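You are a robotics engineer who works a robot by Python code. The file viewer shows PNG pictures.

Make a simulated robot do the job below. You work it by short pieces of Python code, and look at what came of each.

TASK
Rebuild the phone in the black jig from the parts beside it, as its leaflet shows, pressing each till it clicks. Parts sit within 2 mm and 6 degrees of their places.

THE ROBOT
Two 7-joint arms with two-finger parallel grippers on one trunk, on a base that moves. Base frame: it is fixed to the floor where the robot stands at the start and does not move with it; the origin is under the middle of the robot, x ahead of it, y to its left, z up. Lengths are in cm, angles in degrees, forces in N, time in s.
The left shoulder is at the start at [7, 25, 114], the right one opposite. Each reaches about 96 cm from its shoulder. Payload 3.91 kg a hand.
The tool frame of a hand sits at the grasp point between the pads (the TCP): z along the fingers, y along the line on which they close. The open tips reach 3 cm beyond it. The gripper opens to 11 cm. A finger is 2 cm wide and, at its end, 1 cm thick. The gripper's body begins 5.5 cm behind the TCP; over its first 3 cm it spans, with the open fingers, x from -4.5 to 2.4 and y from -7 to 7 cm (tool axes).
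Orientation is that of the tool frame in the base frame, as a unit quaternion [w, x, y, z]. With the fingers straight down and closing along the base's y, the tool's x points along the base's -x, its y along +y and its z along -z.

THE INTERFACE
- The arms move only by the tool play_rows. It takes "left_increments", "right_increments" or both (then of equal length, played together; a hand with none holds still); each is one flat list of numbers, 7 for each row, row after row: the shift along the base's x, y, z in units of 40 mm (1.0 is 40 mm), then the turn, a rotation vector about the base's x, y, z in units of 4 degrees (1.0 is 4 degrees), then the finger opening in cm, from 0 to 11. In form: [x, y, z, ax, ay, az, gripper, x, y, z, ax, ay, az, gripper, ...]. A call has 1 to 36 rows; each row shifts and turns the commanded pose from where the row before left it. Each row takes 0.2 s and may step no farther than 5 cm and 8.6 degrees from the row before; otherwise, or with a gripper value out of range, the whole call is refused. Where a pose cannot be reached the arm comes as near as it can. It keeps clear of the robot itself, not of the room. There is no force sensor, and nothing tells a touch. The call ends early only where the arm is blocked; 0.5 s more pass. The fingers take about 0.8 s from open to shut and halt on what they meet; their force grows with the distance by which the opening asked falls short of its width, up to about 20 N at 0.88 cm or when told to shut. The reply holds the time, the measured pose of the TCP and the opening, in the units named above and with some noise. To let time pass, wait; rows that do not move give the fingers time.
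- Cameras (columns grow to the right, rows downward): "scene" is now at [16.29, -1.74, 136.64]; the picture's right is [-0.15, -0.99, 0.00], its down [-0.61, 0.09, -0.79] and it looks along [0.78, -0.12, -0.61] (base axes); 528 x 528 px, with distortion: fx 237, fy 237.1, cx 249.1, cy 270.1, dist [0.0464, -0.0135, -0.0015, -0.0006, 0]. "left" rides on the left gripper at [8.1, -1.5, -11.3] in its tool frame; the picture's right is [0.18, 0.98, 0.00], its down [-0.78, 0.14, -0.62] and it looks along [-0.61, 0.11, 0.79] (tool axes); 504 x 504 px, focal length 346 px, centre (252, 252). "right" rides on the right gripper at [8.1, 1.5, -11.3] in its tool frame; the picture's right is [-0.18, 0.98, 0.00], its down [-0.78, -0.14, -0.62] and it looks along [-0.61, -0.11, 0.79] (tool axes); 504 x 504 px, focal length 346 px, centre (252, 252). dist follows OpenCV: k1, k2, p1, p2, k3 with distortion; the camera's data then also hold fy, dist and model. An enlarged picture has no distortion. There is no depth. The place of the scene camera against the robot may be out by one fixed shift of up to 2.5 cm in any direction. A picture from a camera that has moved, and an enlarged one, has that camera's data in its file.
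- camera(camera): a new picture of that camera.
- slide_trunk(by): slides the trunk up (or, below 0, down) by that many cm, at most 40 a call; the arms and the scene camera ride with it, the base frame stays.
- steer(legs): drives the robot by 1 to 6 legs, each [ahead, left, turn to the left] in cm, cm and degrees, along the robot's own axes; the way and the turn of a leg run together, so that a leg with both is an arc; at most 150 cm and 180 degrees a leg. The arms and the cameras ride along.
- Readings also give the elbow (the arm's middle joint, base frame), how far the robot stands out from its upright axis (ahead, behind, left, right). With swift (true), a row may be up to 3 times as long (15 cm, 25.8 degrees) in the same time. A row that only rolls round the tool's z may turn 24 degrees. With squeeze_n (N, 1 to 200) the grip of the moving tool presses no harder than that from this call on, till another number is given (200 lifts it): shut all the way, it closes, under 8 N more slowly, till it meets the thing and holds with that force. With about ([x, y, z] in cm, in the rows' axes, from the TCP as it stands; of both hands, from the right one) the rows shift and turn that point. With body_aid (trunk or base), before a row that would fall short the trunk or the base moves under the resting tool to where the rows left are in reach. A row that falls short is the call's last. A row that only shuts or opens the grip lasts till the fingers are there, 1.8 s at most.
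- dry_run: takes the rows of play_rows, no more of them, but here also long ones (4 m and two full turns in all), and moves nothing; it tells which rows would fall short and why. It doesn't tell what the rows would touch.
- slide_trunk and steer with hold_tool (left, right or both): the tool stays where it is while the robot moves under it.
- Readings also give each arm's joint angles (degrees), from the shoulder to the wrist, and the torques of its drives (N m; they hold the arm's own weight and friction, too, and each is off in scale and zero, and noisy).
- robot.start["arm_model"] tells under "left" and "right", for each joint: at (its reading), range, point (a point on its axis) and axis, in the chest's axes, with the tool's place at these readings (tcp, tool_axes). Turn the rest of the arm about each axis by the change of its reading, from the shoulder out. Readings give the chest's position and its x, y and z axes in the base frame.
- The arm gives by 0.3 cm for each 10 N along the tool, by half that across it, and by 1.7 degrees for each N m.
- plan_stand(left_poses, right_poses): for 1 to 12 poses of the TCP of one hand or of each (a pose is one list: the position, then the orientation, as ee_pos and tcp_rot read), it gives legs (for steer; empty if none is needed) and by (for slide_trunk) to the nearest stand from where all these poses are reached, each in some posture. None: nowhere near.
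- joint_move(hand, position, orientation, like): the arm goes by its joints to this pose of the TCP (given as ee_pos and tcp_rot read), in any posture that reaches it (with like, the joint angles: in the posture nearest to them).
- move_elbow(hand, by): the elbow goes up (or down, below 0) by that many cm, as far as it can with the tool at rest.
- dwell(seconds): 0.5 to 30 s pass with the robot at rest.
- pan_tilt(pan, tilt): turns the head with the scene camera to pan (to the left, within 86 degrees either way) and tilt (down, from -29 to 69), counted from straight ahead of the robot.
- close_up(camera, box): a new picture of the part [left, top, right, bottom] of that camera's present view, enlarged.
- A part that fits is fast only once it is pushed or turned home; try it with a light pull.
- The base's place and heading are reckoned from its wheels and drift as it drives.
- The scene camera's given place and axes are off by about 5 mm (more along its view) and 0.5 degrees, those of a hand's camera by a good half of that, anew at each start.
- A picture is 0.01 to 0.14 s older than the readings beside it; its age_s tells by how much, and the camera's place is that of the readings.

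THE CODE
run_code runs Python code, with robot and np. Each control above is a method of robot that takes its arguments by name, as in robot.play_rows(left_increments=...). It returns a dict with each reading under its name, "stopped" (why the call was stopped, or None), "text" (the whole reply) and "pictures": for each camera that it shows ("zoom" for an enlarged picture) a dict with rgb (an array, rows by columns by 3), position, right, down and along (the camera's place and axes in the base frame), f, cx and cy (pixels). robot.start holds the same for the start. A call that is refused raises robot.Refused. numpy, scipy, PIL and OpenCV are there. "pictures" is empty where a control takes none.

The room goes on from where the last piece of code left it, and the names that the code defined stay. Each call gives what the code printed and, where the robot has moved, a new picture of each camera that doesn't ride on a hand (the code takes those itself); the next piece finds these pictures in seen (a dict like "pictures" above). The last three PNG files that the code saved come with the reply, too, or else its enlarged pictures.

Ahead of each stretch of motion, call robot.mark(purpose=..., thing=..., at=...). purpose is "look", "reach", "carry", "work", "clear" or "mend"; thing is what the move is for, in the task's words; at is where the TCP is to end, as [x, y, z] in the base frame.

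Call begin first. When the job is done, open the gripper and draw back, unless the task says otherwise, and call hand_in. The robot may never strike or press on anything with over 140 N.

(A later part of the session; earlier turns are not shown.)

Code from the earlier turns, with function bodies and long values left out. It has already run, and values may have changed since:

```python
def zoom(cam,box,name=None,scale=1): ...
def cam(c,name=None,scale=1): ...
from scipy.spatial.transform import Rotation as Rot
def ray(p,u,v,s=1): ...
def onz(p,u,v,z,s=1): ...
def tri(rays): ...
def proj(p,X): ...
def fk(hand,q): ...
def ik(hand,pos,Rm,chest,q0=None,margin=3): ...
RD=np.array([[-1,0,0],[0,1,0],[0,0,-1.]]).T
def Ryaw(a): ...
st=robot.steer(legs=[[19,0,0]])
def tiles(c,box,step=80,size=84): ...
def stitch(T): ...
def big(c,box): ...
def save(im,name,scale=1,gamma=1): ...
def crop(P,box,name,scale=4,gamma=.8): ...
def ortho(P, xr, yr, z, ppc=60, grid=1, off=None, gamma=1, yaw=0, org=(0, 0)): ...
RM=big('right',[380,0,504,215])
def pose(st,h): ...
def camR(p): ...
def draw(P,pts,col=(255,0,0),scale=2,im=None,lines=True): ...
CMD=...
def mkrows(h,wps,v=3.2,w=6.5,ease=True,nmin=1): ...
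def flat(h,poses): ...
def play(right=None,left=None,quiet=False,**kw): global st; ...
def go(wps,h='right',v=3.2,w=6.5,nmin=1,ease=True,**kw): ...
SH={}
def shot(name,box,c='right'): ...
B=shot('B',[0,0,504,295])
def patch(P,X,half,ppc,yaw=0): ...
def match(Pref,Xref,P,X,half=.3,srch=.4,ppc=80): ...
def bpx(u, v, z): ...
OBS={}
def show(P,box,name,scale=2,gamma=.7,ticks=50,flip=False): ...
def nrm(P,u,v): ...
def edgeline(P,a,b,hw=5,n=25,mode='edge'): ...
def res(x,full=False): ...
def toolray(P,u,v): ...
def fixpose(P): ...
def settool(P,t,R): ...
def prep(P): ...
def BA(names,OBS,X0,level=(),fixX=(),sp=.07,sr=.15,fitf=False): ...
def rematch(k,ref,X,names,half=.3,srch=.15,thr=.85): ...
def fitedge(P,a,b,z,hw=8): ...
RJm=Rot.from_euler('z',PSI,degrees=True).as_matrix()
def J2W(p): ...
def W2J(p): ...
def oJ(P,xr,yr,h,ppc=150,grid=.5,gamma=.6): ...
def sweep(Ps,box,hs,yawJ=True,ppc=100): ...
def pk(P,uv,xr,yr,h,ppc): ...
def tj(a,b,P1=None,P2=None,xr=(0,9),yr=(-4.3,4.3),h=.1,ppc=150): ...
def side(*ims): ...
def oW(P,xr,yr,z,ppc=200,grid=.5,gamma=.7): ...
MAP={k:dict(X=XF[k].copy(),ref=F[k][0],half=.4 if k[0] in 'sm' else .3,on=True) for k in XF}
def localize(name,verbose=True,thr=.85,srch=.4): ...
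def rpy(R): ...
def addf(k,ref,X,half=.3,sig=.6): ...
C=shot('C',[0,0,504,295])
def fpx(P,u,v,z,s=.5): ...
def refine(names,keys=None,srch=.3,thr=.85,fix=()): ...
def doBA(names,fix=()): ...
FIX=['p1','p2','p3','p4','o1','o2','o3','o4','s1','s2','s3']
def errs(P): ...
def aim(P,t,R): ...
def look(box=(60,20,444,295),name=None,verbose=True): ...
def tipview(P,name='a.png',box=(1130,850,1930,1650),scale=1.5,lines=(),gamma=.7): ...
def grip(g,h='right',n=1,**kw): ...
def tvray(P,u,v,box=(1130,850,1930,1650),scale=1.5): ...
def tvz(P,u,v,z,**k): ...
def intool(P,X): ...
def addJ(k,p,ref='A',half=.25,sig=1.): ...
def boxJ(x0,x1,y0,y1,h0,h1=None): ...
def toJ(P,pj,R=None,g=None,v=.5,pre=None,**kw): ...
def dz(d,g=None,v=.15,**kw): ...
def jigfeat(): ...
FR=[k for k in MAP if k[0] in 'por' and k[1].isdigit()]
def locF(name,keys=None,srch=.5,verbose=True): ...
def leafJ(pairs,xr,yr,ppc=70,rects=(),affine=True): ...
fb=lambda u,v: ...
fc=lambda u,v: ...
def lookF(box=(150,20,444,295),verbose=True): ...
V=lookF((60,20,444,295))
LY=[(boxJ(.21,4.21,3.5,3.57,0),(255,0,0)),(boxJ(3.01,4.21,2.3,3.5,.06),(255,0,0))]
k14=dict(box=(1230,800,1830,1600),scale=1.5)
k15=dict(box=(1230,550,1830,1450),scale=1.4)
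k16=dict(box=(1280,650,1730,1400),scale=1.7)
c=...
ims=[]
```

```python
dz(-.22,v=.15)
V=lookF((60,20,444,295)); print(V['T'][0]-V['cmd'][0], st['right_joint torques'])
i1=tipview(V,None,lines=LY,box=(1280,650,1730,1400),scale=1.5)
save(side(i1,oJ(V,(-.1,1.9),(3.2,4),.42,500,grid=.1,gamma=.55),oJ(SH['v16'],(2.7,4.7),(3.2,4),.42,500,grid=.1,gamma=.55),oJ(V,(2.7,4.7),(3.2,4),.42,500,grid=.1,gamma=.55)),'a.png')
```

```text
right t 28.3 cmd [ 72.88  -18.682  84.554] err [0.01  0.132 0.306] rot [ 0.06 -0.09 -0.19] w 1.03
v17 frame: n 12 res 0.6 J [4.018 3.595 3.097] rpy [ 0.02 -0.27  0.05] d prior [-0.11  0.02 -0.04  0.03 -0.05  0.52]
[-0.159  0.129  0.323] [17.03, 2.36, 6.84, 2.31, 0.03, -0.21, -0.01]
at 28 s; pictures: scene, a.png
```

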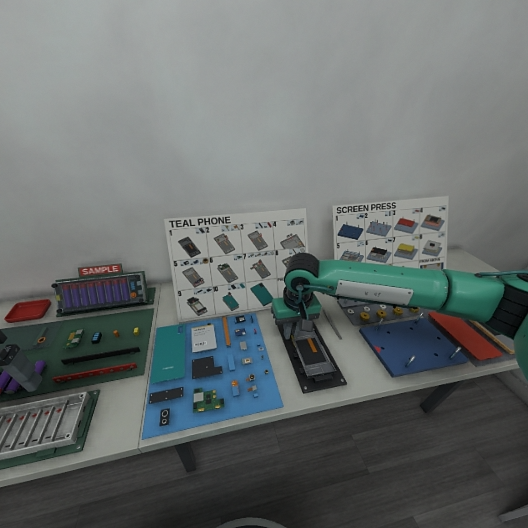

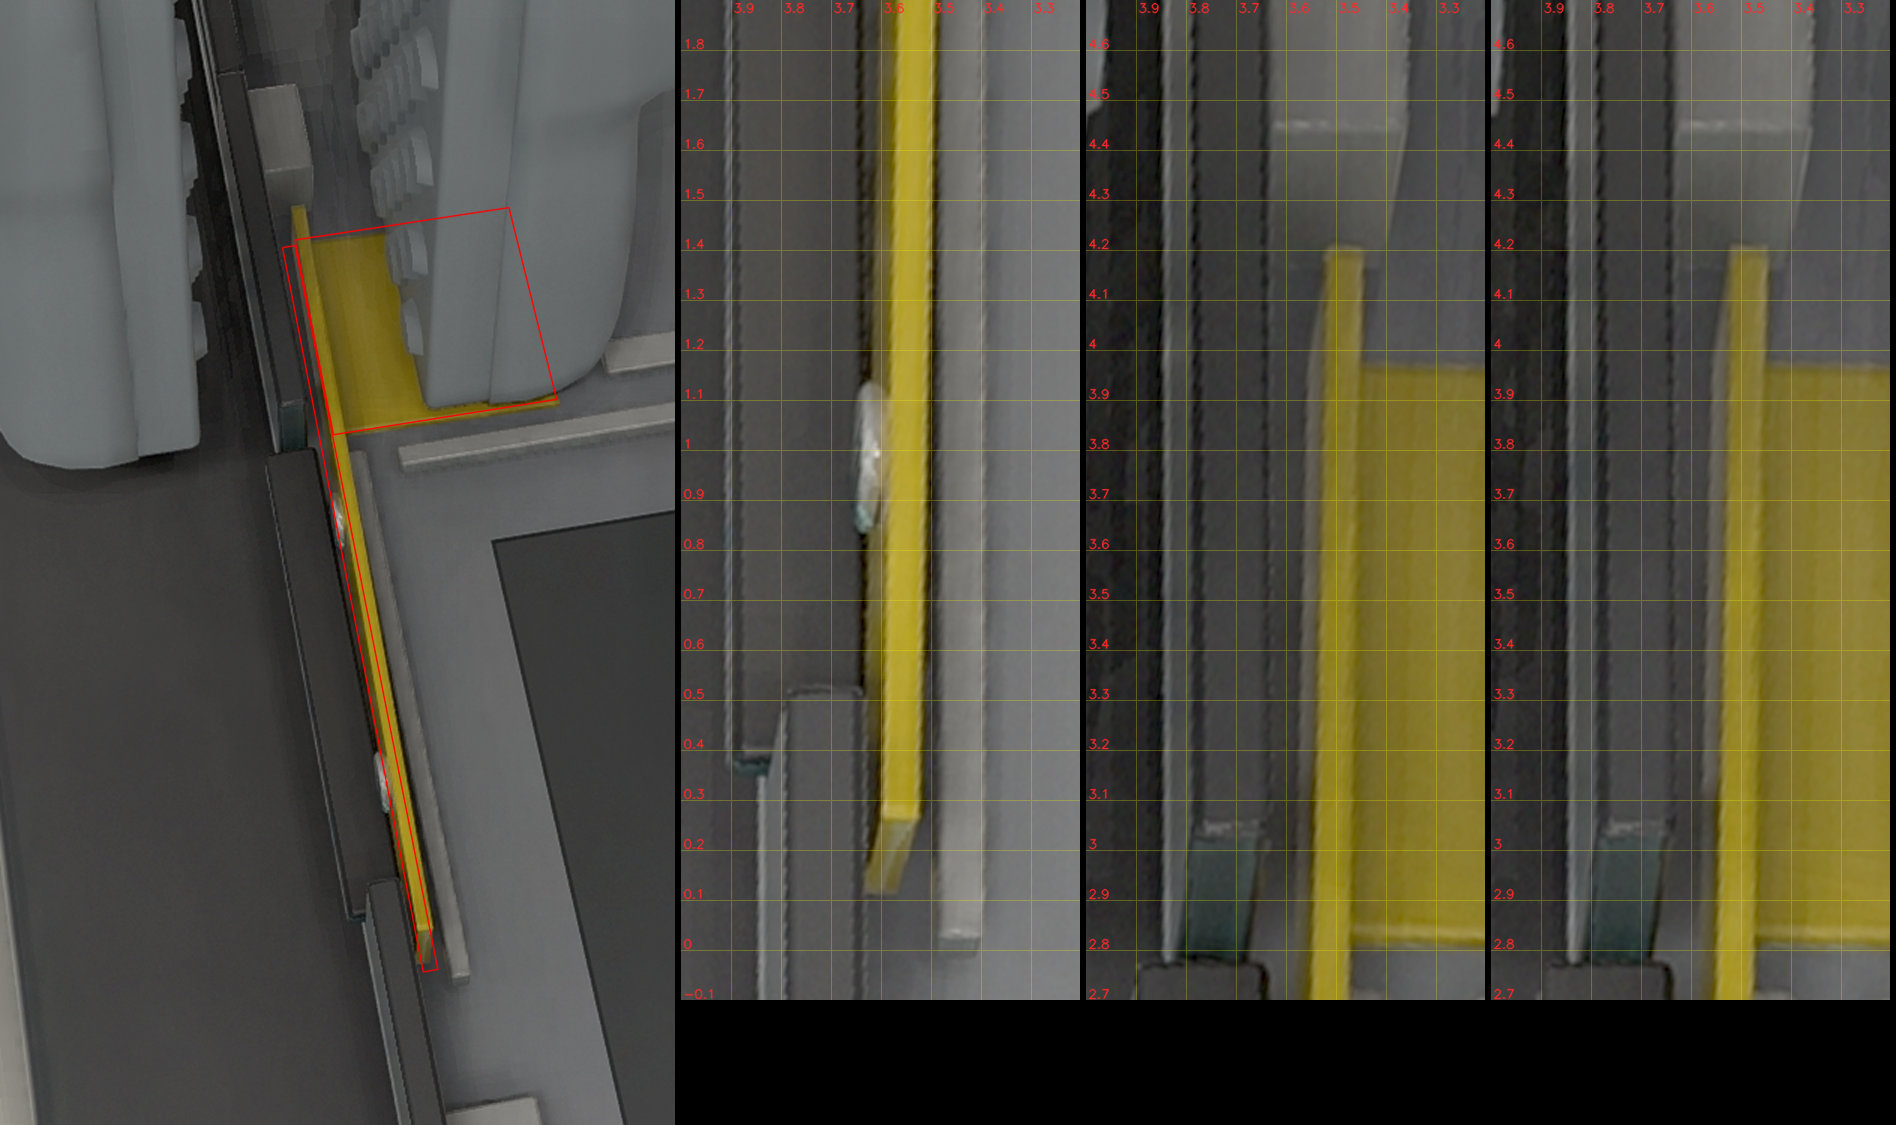

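```python
def twist(ang,about,dzz=0,n=4,shift=(0,0,0)):
    p,R_,g=CMD['right']; Rz=Rot.from_euler('z',ang,degrees=True).as_matrix(); a=np.array(about)-(V['T'][0]-V['cmd'][0])
    return go([(a+Rz@(p-a)+[0,0,dzz]+np.array(shift),Rz@R_,None)],nmin=n)
twist(1.5,J2W([3.6,2.7,3.1]),.1)
V=lookF((60,20,444,295)); print(V['T'][0]-V['cmd'][0], st['right_joint torques'])
def stripview(P): return side(tipview(P,None,lines=LY,box=(1280,650,1730,1400),scale=1.4),oJ(P,(-.1,1.9),(3.2,4),.42,500,grid=.1,gamma=.55),oJ(P,(2.7,4.7),(3.2,4),.42,500,grid=.1,gamma=.55))
save(stripview(V),'a.png')
```

```text
right t 29.4 cmd [ 72.856 -18.673  84.654] err [0.024 0.153 0.206] rot [-0.29  0.13 -0.2 ] w 0.99
v18 frame: n 12 res 0.7 J [4.015 3.623 3.096] rpy [-0.3   0.02  1.5 ] d prior [-0.1  -0.06 -0.01  0.04 -0.03  0.4 ]
[-0.139  0.147  0.222] [18.52, 2.38, 7.18, 1.73, 0.04, 0.11, -0.03]
at 29 s; pictures: scene, a.png
```

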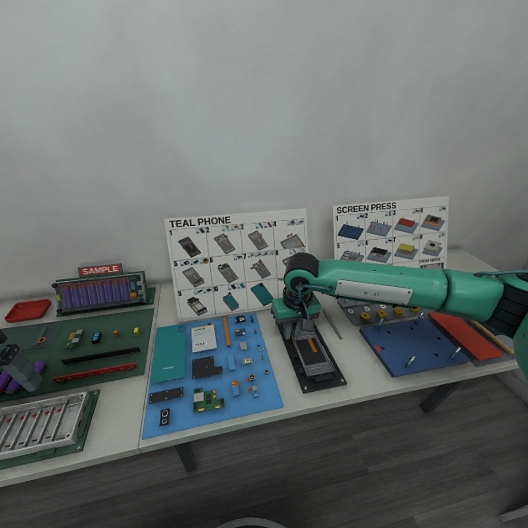

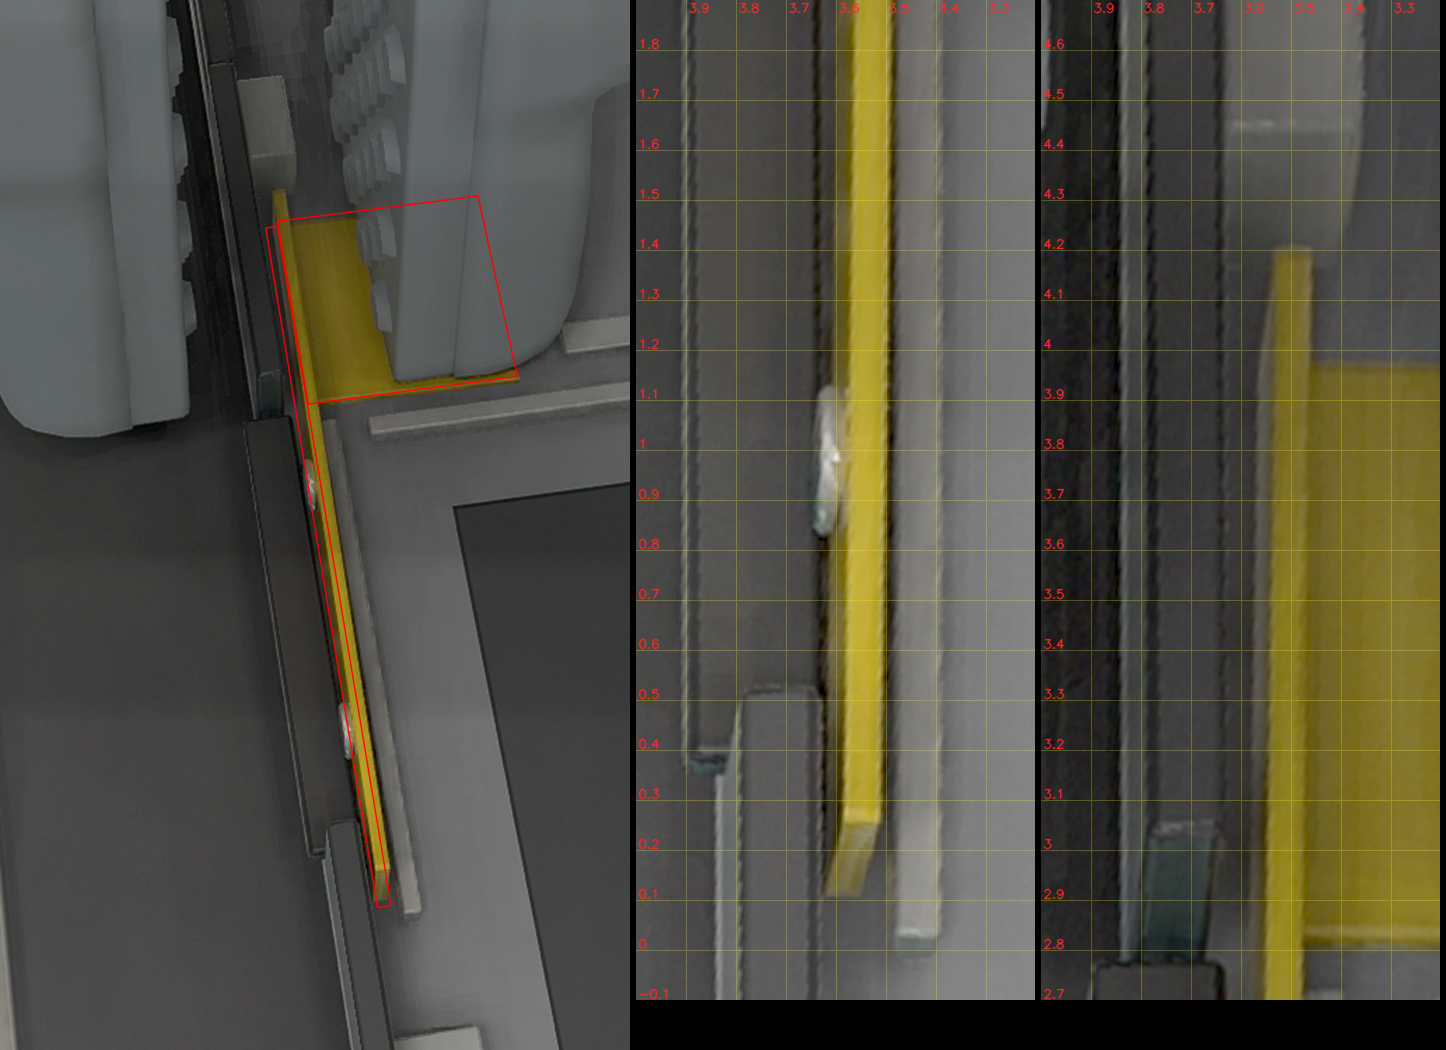

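```python
dz(-.35,v=.15)
V=lookF((60,20,444,295)); print(V['T'][0]-V['cmd'][0], st['right_joint torques'])
save(stripview(V),'a.png')
```

```text
right t 30.2 cmd [ 72.856 -18.673  84.304] err [0.024 0.163 0.536] rot [-0.29  0.13 -0.2 ] w 1.02
v19 frame: n 12 res 0.7 J [4.01  3.63  3.078] rpy [-0.29 -0.04  1.57] d prior [-0.1  -0.06 -0.    0.08 -0.06  0.46]
[-0.144  0.154  0.554] [14.97, 1.95, 5.37, 1.79, -0.3, -0.26, -0.05]
at 30 s; pictures: scene, a.png
```

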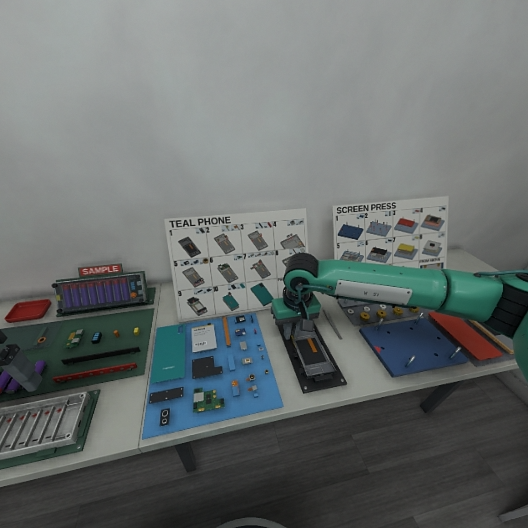

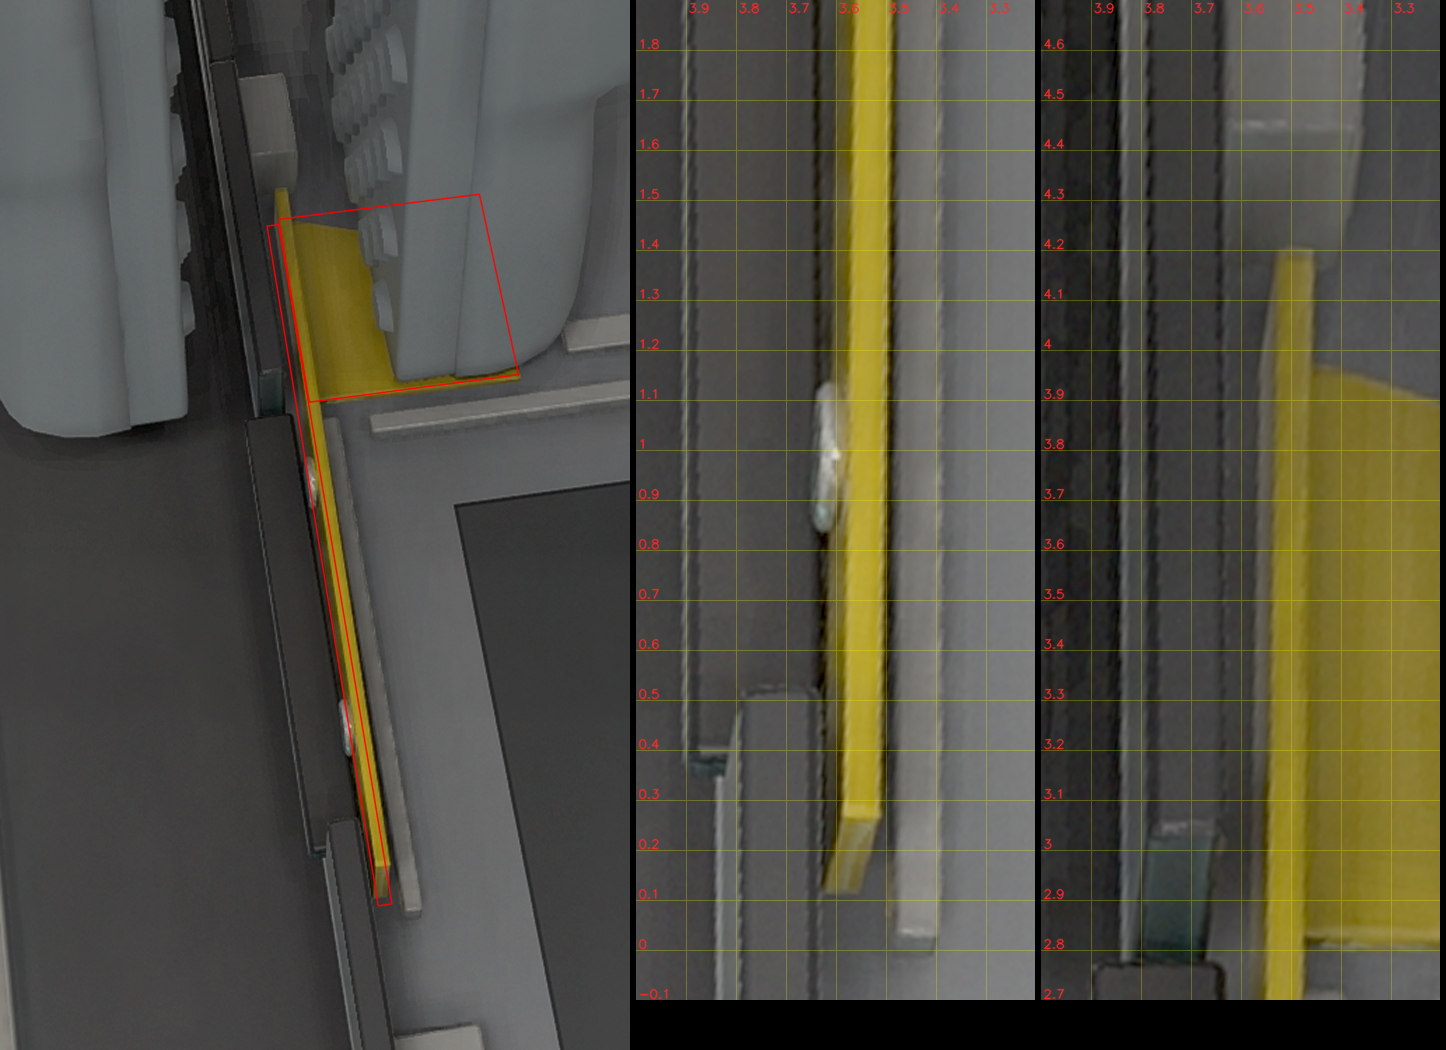

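```python
def RJ_(roll=0,pitch=0,yaw=0): return RJm@Rot.from_euler('ZYX',[yaw,pitch,roll],degrees=True).as_matrix()@RD
def tcpJ(pt_tool,pj,R): return W2J(J2W(pj)-R@np.array(pt_tool,float))
def ptJ(P,pt_tool): t,R=P['T']; return W2J(t+R@np.array(pt_tool,float))
Rp=RJ_(roll=5.5); pj=tcpJ([0,1.63,3],[1.68,3.53,.95],Rp); print(pj)
robot.mark(purpose="work",thing="press the yellow side-key flex home on its strip",at=J2W(pj-[0,0,.5]).round(2).tolist())
e=np.array([-.14,.12,-.02]); Re=errs(V)[1]; c=CMD['right'][0]
go([(c+[0,0,1.35],None,1.0),(J2W(pj)-e+[.3,0,.1],Re.T@Rp,3.0),(J2W(pj)-e,None,3.0)],v=.8,w=3)
V=lookF((60,20,444,295)); print(V['T'][0]-V['cmd'][0],ptJ(V,[0,1.63,3]),ptJ(V,[0,-2.2,3]))
save(side(tipview(V,None,lines=LY,box=(1130,850,2000,1700),scale=1.2),oJ(V,(-.1,1.9),(3.2,4),.42,500,grid=.1,gamma=.55)),'a.png')
```

```text
[1.68 1.62 3.78]
right t 32.1 cmd [ 70.625 -20.763  85.58 ] err [-0.115  0.003  0.05 ] rot [-0.23 -0.02 -0.35] w 3.04
v20 frame: n 14 res 0.4 J [1.761 1.542 3.878] rpy [ 5.79  0.01 -0.14] d prior [0.   0.02 0.02 0.22 0.07 0.52]
[-0.055  0.046  0.078] [1.765 3.466 1.057] [ 1.756 -0.344  0.671]
at 32 s; pictures: scene, a.png
```

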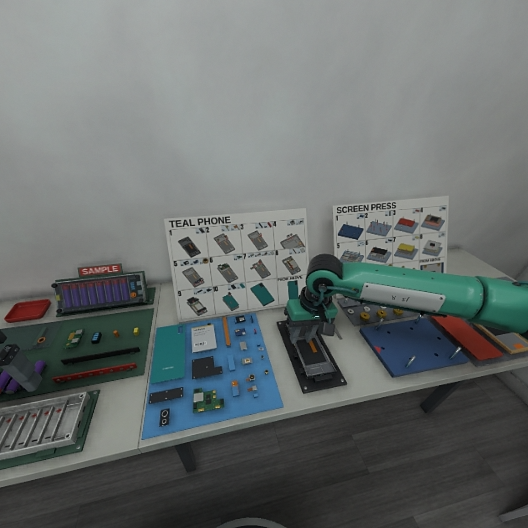

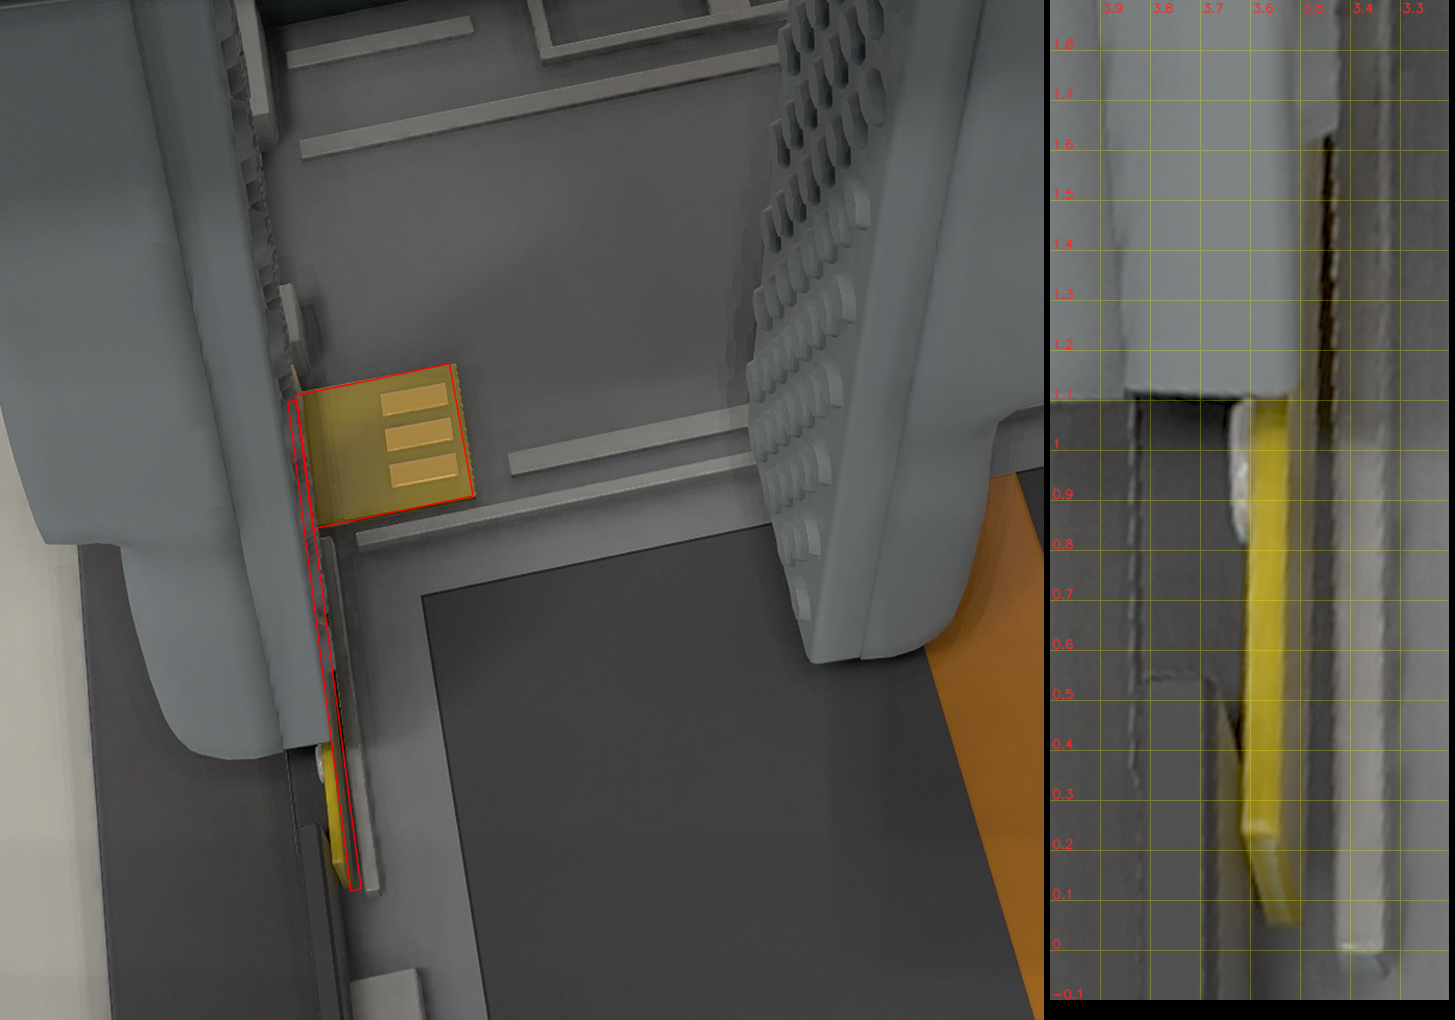

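```python
V20=V
pj=tcpJ([0,1.66,3],[1.68,3.53,.42-.1],RJ_(roll=5.3))
toJ(V,pj,R=RJ_(roll=5.3),v=.2)
V=lookF((60,20,444,295)); print(V['T'][0]-V['cmd'][0],ptJ(V,[0,1.66,3]),ptJ(V,[0,-2.2,3]),st['right_joint torques'])
def flexview(P): return side(oJ(P,(-.1,.9),(3.2,4),.42,400,grid=.1,gamma=.55),oJ(P,(2.7,4.7),(2,3.8),.05,300,grid=.1,gamma=.55))
save(np.vstack([flexview(V20),flexview(V)]),'a.png')
```

```text
right t 33.5 cmd [ 70.541 -20.71   84.856] err [-0.081  0.15   0.124] rot [-0.2  -0.02 -0.15] w 3.06
v21 frame: n 13 res 0.5 J [1.651 1.659 3.301] rpy [5.22 0.1  0.27] d prior [-0.05 -0.05  0.07  0.21  0.13  0.56]
[-0.087  0.104  0.225] [1.637 3.585 0.465] [ 1.655 -0.258  0.114] [17.36, 1.89, 7.48, 2.42, -0.1, -0.25, 0.02]
at 35 s; pictures: scene, a.png
```

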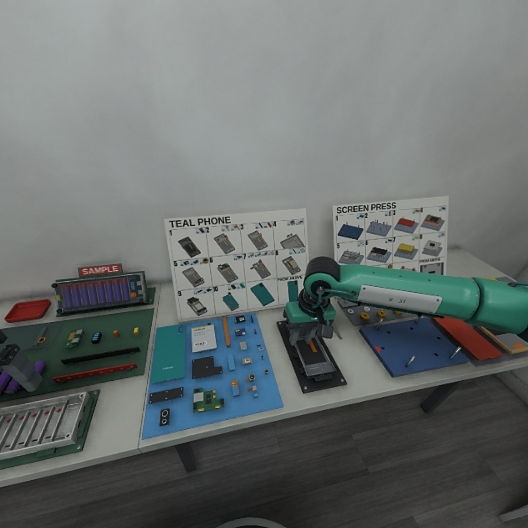

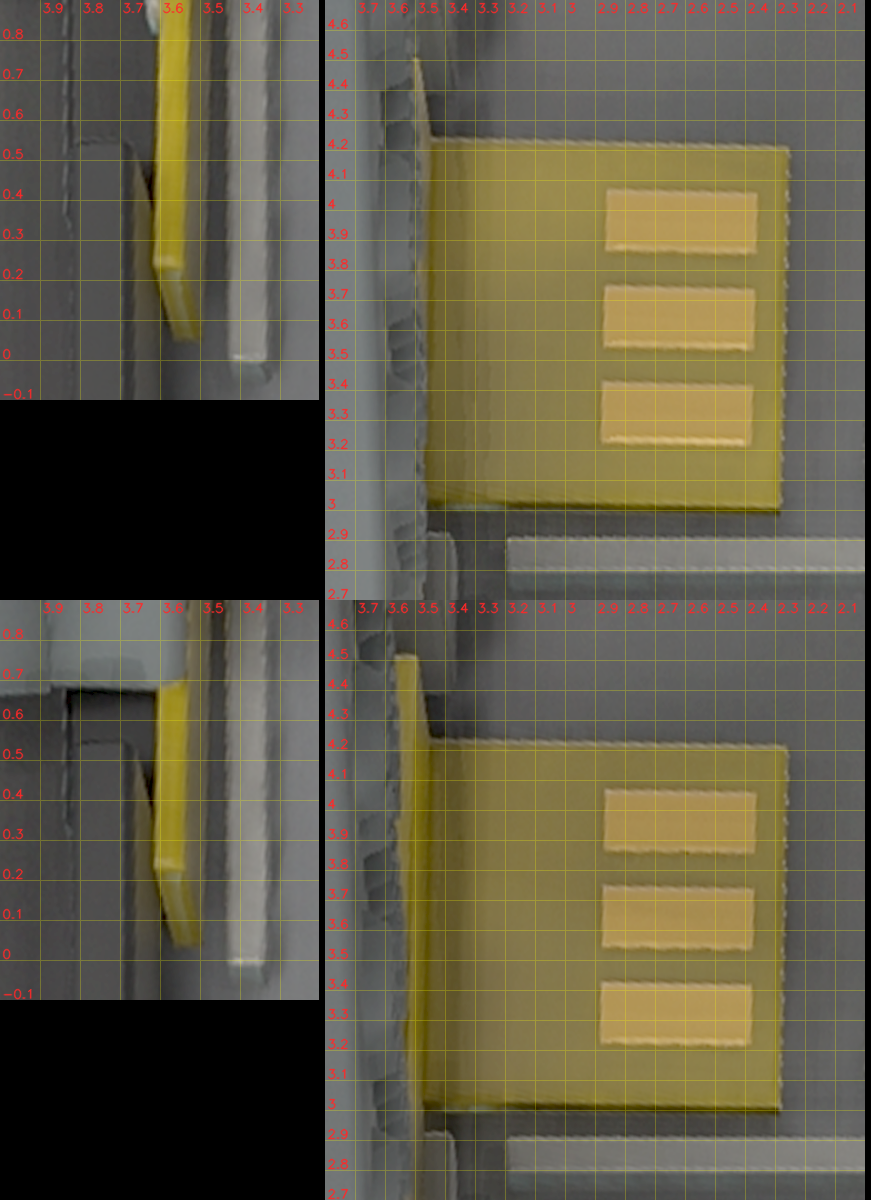

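```python
def turn(rv,about,shift=(0,0,0),n=3,g=None):
    p,R_,_=CMD['right']; Rz=Rot.from_rotvec(np.radians(RJm@np.array(rv,float))).as_matrix(); a=p+R_@np.array(about,float)
    return go([(a+Rz@(p-a)+np.array(shift),Rz@R_,g)],nmin=n)
turn([.8,0,0],[0,1.6,3],(0,0,-.26),n=3)
V=lookF((60,20,444,295)); print(V['T'][0]-V['cmd'][0],ptJ(V,[0,1.66,3]),ptJ(V,[0,-2.2,3]),st['right_joint torques'])
save(flexview(V),'a.png')
```

```text
right t 37.6 cmd [ 70.543 -20.749  84.57 ] err [-0.073  0.139  0.39 ] rot [-0.31  0.08 -0.14] w 3.02
v22 frame: n 13 res 0.3 J [1.666 1.599 3.269] rpy [ 5.9  -0.06  0.2 ] d prior [-0.01 -0.06  0.06  0.16 -0.06  0.46]
[-0.071  0.084  0.479] [1.662 3.558 0.455] [ 1.676 -0.281  0.059] [15.18, 3.19, 6.32, 1.76, -0.1, -0.17, 0.06]
at 39 s; pictures: scene, a.png
```

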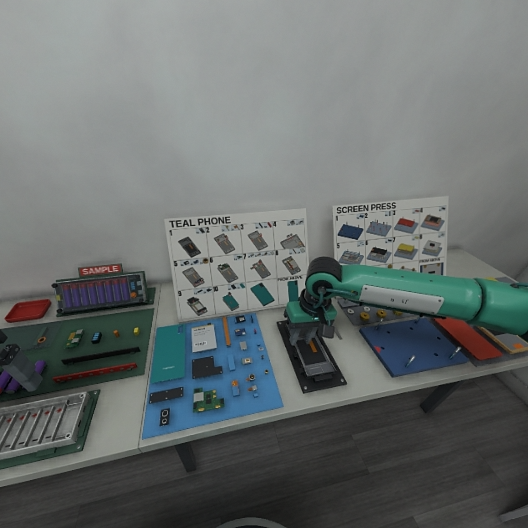

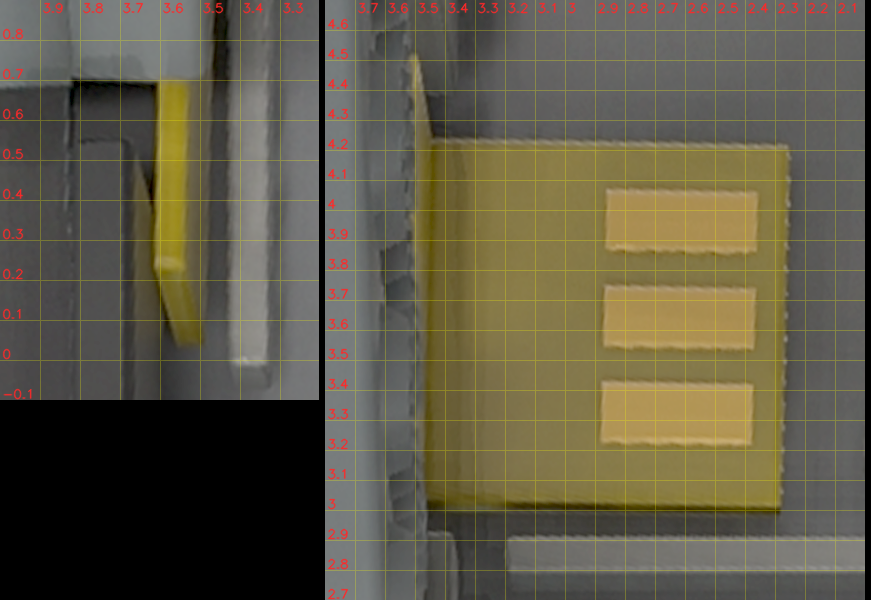

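```python
robot.mark(purpose="work",thing="check the yellow side-key flex with a light pull",at=J2W([1.68,3.55,3.4]).round(2).tolist())
EF=np.array([-.075,.09,.03]); Re=errs(V)[1]; c=CMD['right'][0]
go([(c+[0,0,1.15],None,2.6),(J2W([1.68,3.55,3.85])-EF,Re.T@RJ_(yaw=-.6),.8),(J2W([1.68,3.55,3.27])-EF,None,.8)],v=.7,w=3)
V=lookF((60,20,444,295)); print(V['T'][0]-V['cmd'][0],ptJ(V,[0,0,3]))
tipview(V,lines=LY,box=(1330,950,1730,1600),scale=1.8)
```

```text
right t 40.6 cmd [ 70.463 -18.806  85.02 ] err [-0.143  0.116  0.06 ] rot [-0.15  0.04 -0.14] w 0.86
v23 frame: n 13 res 0.3 J [1.629 3.551 3.271] rpy [ 0.19  0.11 -0.51] d prior [-0.07  0.01 -0.04  0.18  0.08  0.59]
[-0.126  0.088  0.031] [1.623 3.561 0.271]
at 41 s; pictures: scene, a.png
```

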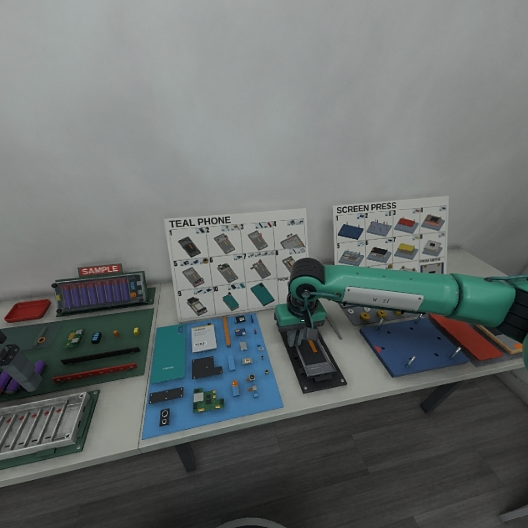

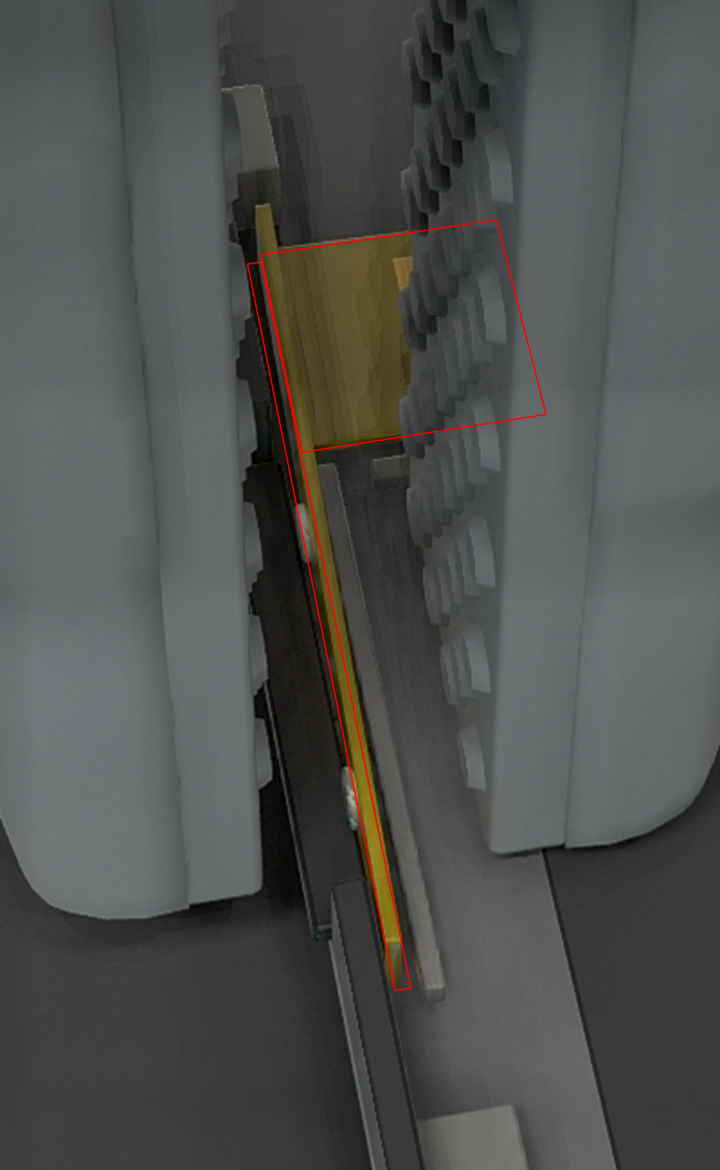

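```python
grip(0,squeeze_n=2)
Va=lookF((60,20,444,295))
dz(.24,v=.12)
V=lookF((60,20,444,295)); print(V['T'][0]-V['cmd'][0],ptJ(V,[0,0,3]))
save(side(*[tipview(P,None,lines=LY,box=(1380,930,1680,1230),scale=2.2) for P in(Va,V)]),'a.png')
```

```text
right t 41.2 cmd [ 70.463 -18.806  85.02 ] err [0.007 0.126 0.04 ] rot [-0.15  0.15 -0.14] w 0.0
v24 frame: n 13 res 0.2 J [1.628 3.534 3.296] rpy [ 0.19  0.14 -1.09] d prior [-0.11 -0.06 -0.    0.2   0.05  0.02]
right t 42.1 cmd [ 70.463 -18.806  85.26 ] err [-0.123  0.216 -0.18 ] rot [-0.15  0.15 -0.14] w 0.0
v25 frame: n 13 res 0.3 J [1.631 3.581 3.301] rpy [-0.75  0.18 -1.11] d prior [-0.05  0.   -0.03 -0.72  0.02 -0.04]
[-0.126  0.118 -0.179] [1.621 3.542 0.301]
at 42 s; pictures: scene, a.png
```

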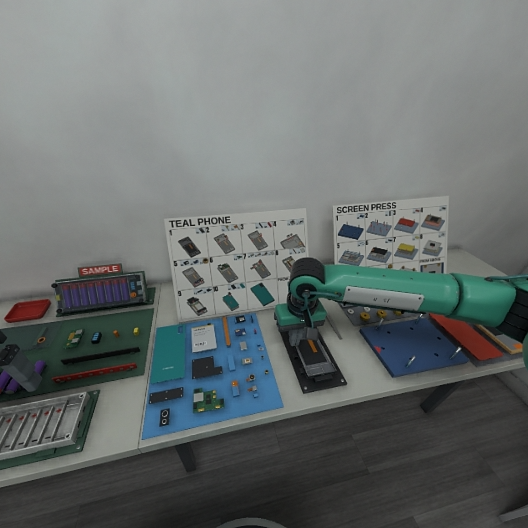

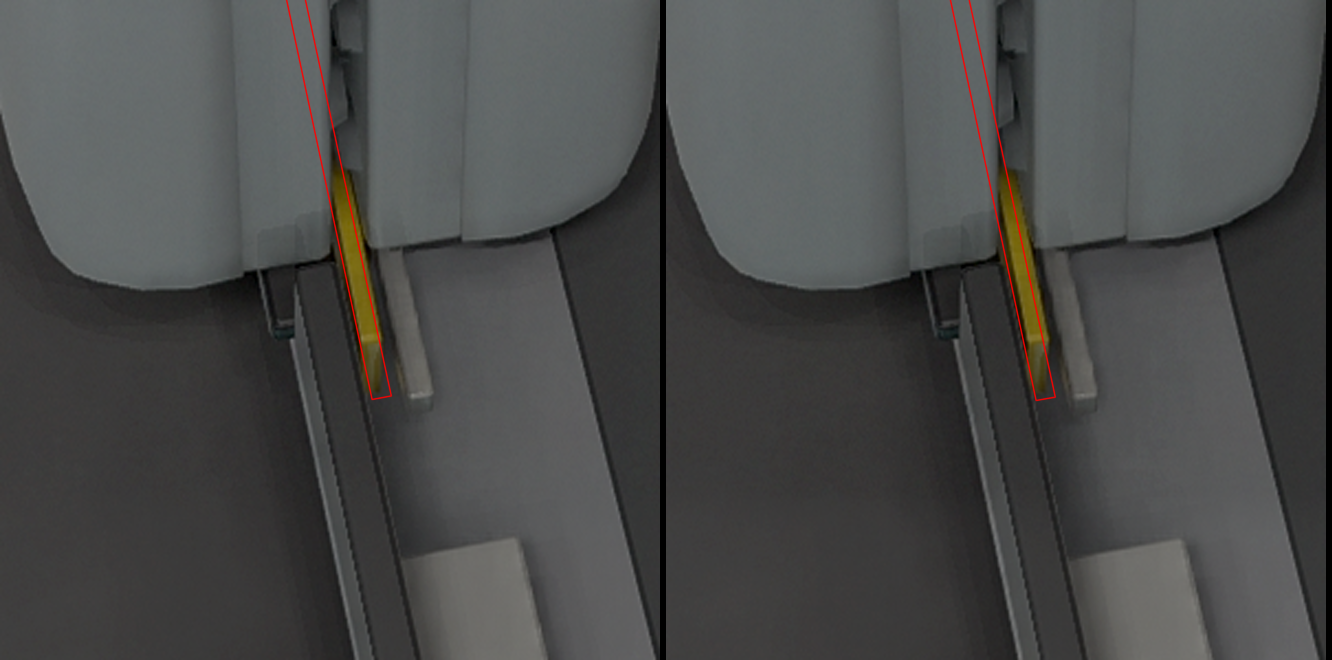

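```python
dz(-.2,v=.12)
robot.mark(purpose="clear",thing="yellow side-key flex",at=(CMD['right'][0]+[0,0,.3]).round(2).tolist())
grip(.9)
save(side(oW(C,(59.5,63.5),(-3.3,-1.3),81.32,250,grid=.2),oW(RM,(59.5,63.5),(-3.3,-1.3),81.32,250,grid=.2),oW(B,(59.5,63.5),(-3.3,-1.3),81.32,250,grid=.2)),'a.png')
```

```text
right t 43.1 cmd [ 70.463 -18.806  85.06 ] err [-0.063 -0.004 -0.05 ] rot [-0.15  0.15 -0.14] w 0.0
right t 43.8 cmd [ 70.463 -18.806  85.06 ] err [-0.153  0.046  0.01 ] rot [-0.27  0.15 -0.26] w 1.02
at 44 s; pictures: scene, a.png
```

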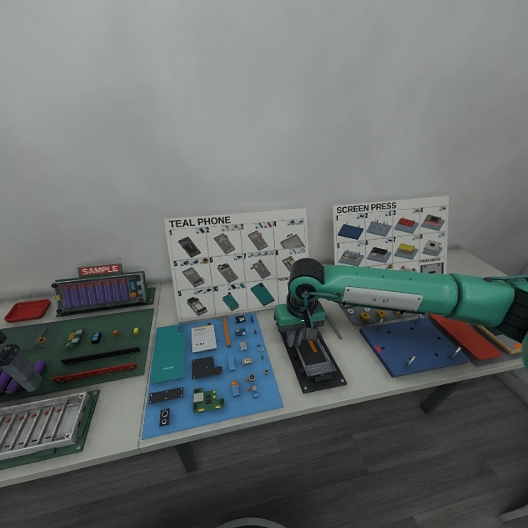

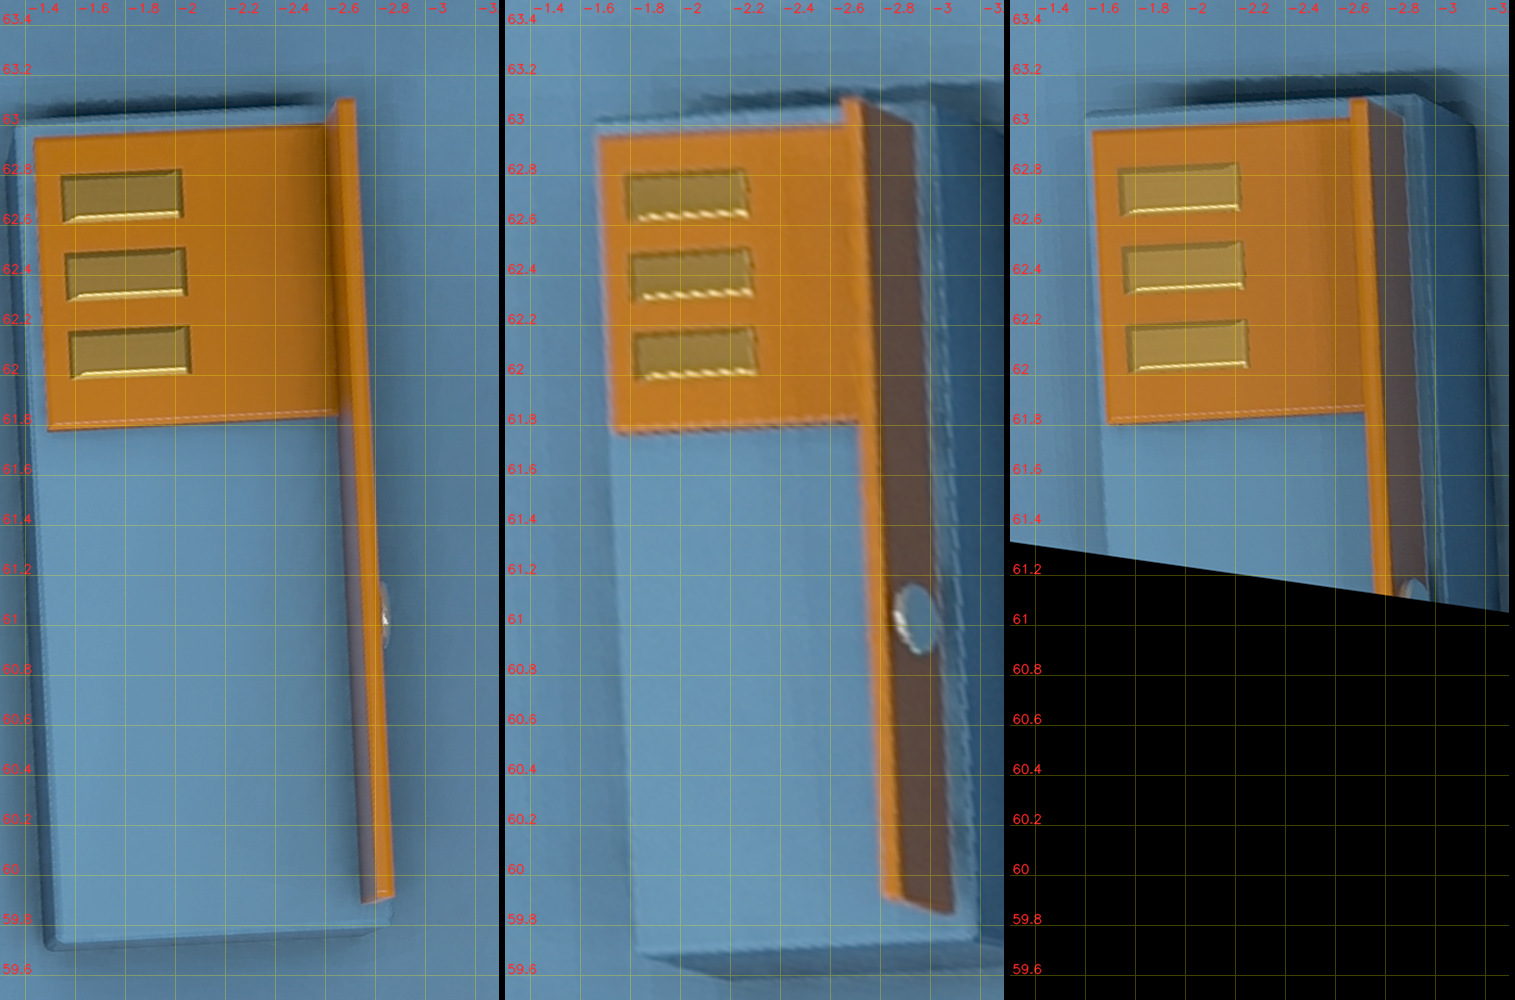

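```python
def Rw(yaw=0,pitch=0,roll=0): return Rot.from_euler('ZYX',[yaw,pitch,roll],degrees=True).as_matrix()@RD
def tcpW(pt,X,R): return np.array(X,float)-R@np.array(pt,float)
def ptW(P,pt): t,R=P['T']; return t+R@np.array(pt,float)
CN=[.97,0,3]
Rg=Rw(2.8,-20); Xg=np.array([60.65,-2.81,81.09]); tgt=tcpW(CN,Xg,Rg); print(tgt)
e=np.array([-.15,.2,-.02]); c=CMD['right'][0]
rr=mkrows('right',[(c+[0,0,1.3],None,None),(c+[-1,2,2.4],Rw(2.9,-4),None),(tgt-e+[.8,-1.2,2.6],Rw(3,-20),None),(tgt-e+[0,0,1.0],Rw(3,-20),.9)],v=2.8)
print(robot.dry_run(right_increments=flat('right',rr))['text'])
robot.mark(purpose="reach",thing="orange side-key flex",at=tgt.round(2).tolist())
play(right=rr)
V=look(); print(ptW(V,CN)); save(V['rgb'][::-1,::-1],'a.png',.5,.7)
```

```text
[60.536 -2.816 84.241]
every row is in reach
right t 46.2 cmd [60.686 -3.016 85.261] err [-0.056  0.206 -0.011] rot [ 0.2   0.08 -0.17] w 1.02
v26 n 8 res med 0.6 {'cs5': 1.5, 'mb2': 4.7} d prior [-0.15 -0.01 -0.05 -0.04 -0.06  0.12] 
  T [60.455 -2.841 85.186] rpy [  0.18 -19.94   2.89] | T-cmd [-0.231  0.175 -0.075] [ 0.17  0.07 -0.05]
[60.565 -2.826 82.035]
at 46 s; pictures: scene, a.png
```

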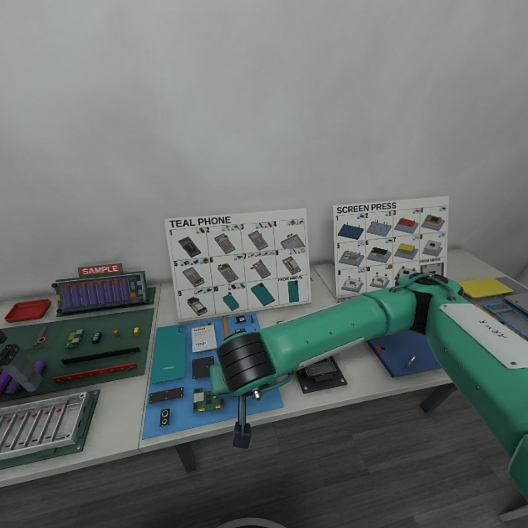

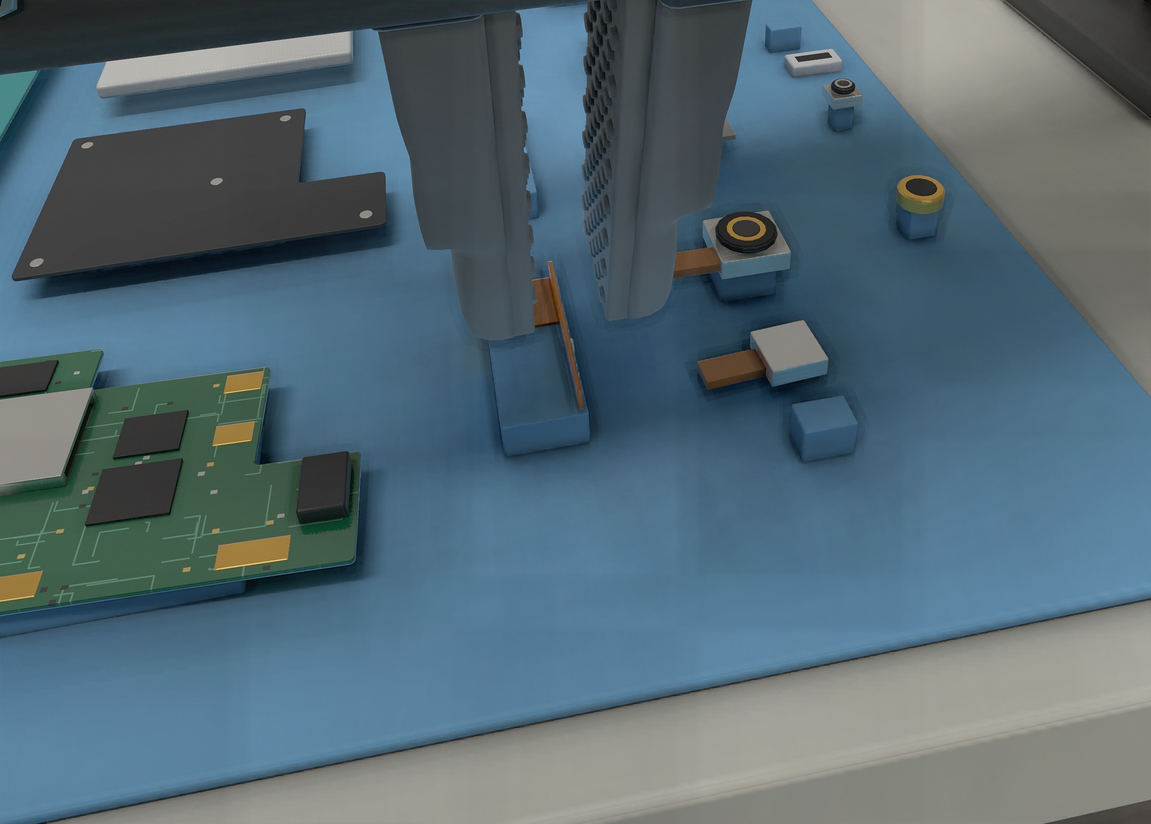

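```python
ks=['cs3','cs4','cs5','mb1','mb2','st1','uw','uw2','st2','cin']
refine(['C','v26'],ks,srch=.3,thr=.8)
for k in ('ear',):
    OBS[k]={n:uv for n,uv in OBS[k].items() if n in('C','RM','A','v26')}
doBA(['RJ','RM','A','B','C','v26'],[k for k in MAP if k in FIX or k in FR])
for k in ks:
    if len([n for n in OBS[k] if n in('B','C','v26')])>1: MAP[k]['sig']=.8
    print(k,MAP[k]['X'],{n:float(np.linalg.norm(proj(SH[n],MAP[k]['X'])-uv).round(1)) for n,uv in OBS[k].items()})
print(ptW(V,CN))
def toW(P,pt,X,R,g=None,v=.5,pre=None,**kw):
    p,R_=aim(P,tcpW(pt,X,R),R); return go((pre or [])+[(p,R_,g)],v=v,**kw)
MAP['opad']['on']=False
toW(V,CN,Xg,Rg,g=.7)
V=look(); print(ptW(V,CN)); Vo0=V
tipview(V,box=(1330,900,1730,1500),scale=2)
```

```text
A [ 0.009 -0.004 -0.028  0.068 -0.     0.071]
B [ 0.065 -0.058  0.002  0.034  0.003  0.016]
C [-0.007  0.013 -0.061  0.053  0.065  0.135]
R1 [-0.024  0.059  0.03   0.02   0.045  0.008]
v26 [-0.131 -0.019 -0.045 -0.037  0.011  0.176]
f 0.0
cs3 [67.547  4.157 80.957] {'C': 0.0, 'v1': 0.1, 'v2': 0.1, 'v26': 0.0}
cs4 [69.694  7.465 80.948] {'C': 0.1, 'v1': 0.1, 'v2': 0.1, 'v26': 0.1}
cs5 [65.393  7.254 80.947] {'C': 0.1, 'v26': 0.1}
mb1 [61.379  2.627 80.963] {'C': 0.6, 'v1': 0.2, 'v2': 0.1}
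mb2 [60.285  2.606 80.947] {'C': 0.0, 'v26': 0.0}
st1 [59.228 -6.554 80.862] {'C': 0.3, 'v26': 0.3}
uw [61.41  -6.931 80.642] {'C': 0.8, 'v1': 0.1, 'v2': 0.4}
uw2 [60.496 -7.075 80.592] {'C': 0.9, 'v1': 0.1, 'v2': 0.0}
st2 [72.107 -9.662 80.83 ] {'C': 0.9, 'v1': 0.3, 'v2': 0.5}
cin [67.141  2.291 80.98 ] {'B': 0.2}
[60.576 -2.834 82.035]
right t 47.1 cmd [60.752 -2.982 84.316] err [-0.212  0.062 -0.096] rot [ 0.15 -0.14  0.  ] w 0.81
v27 n 8 res med 0.1 {} d prior [-0.09 -0.   -0.09 -0.    0.01  0.1 ] 
  T [60.458 -2.87  84.258] rpy [ -0.05 -20.23   3.01] | T-cmd [-0.294  0.112 -0.057] [ 0.14 -0.09  0.21]
[60.585 -2.866 81.108]
at 47 s; pictures: scene, a.png
```

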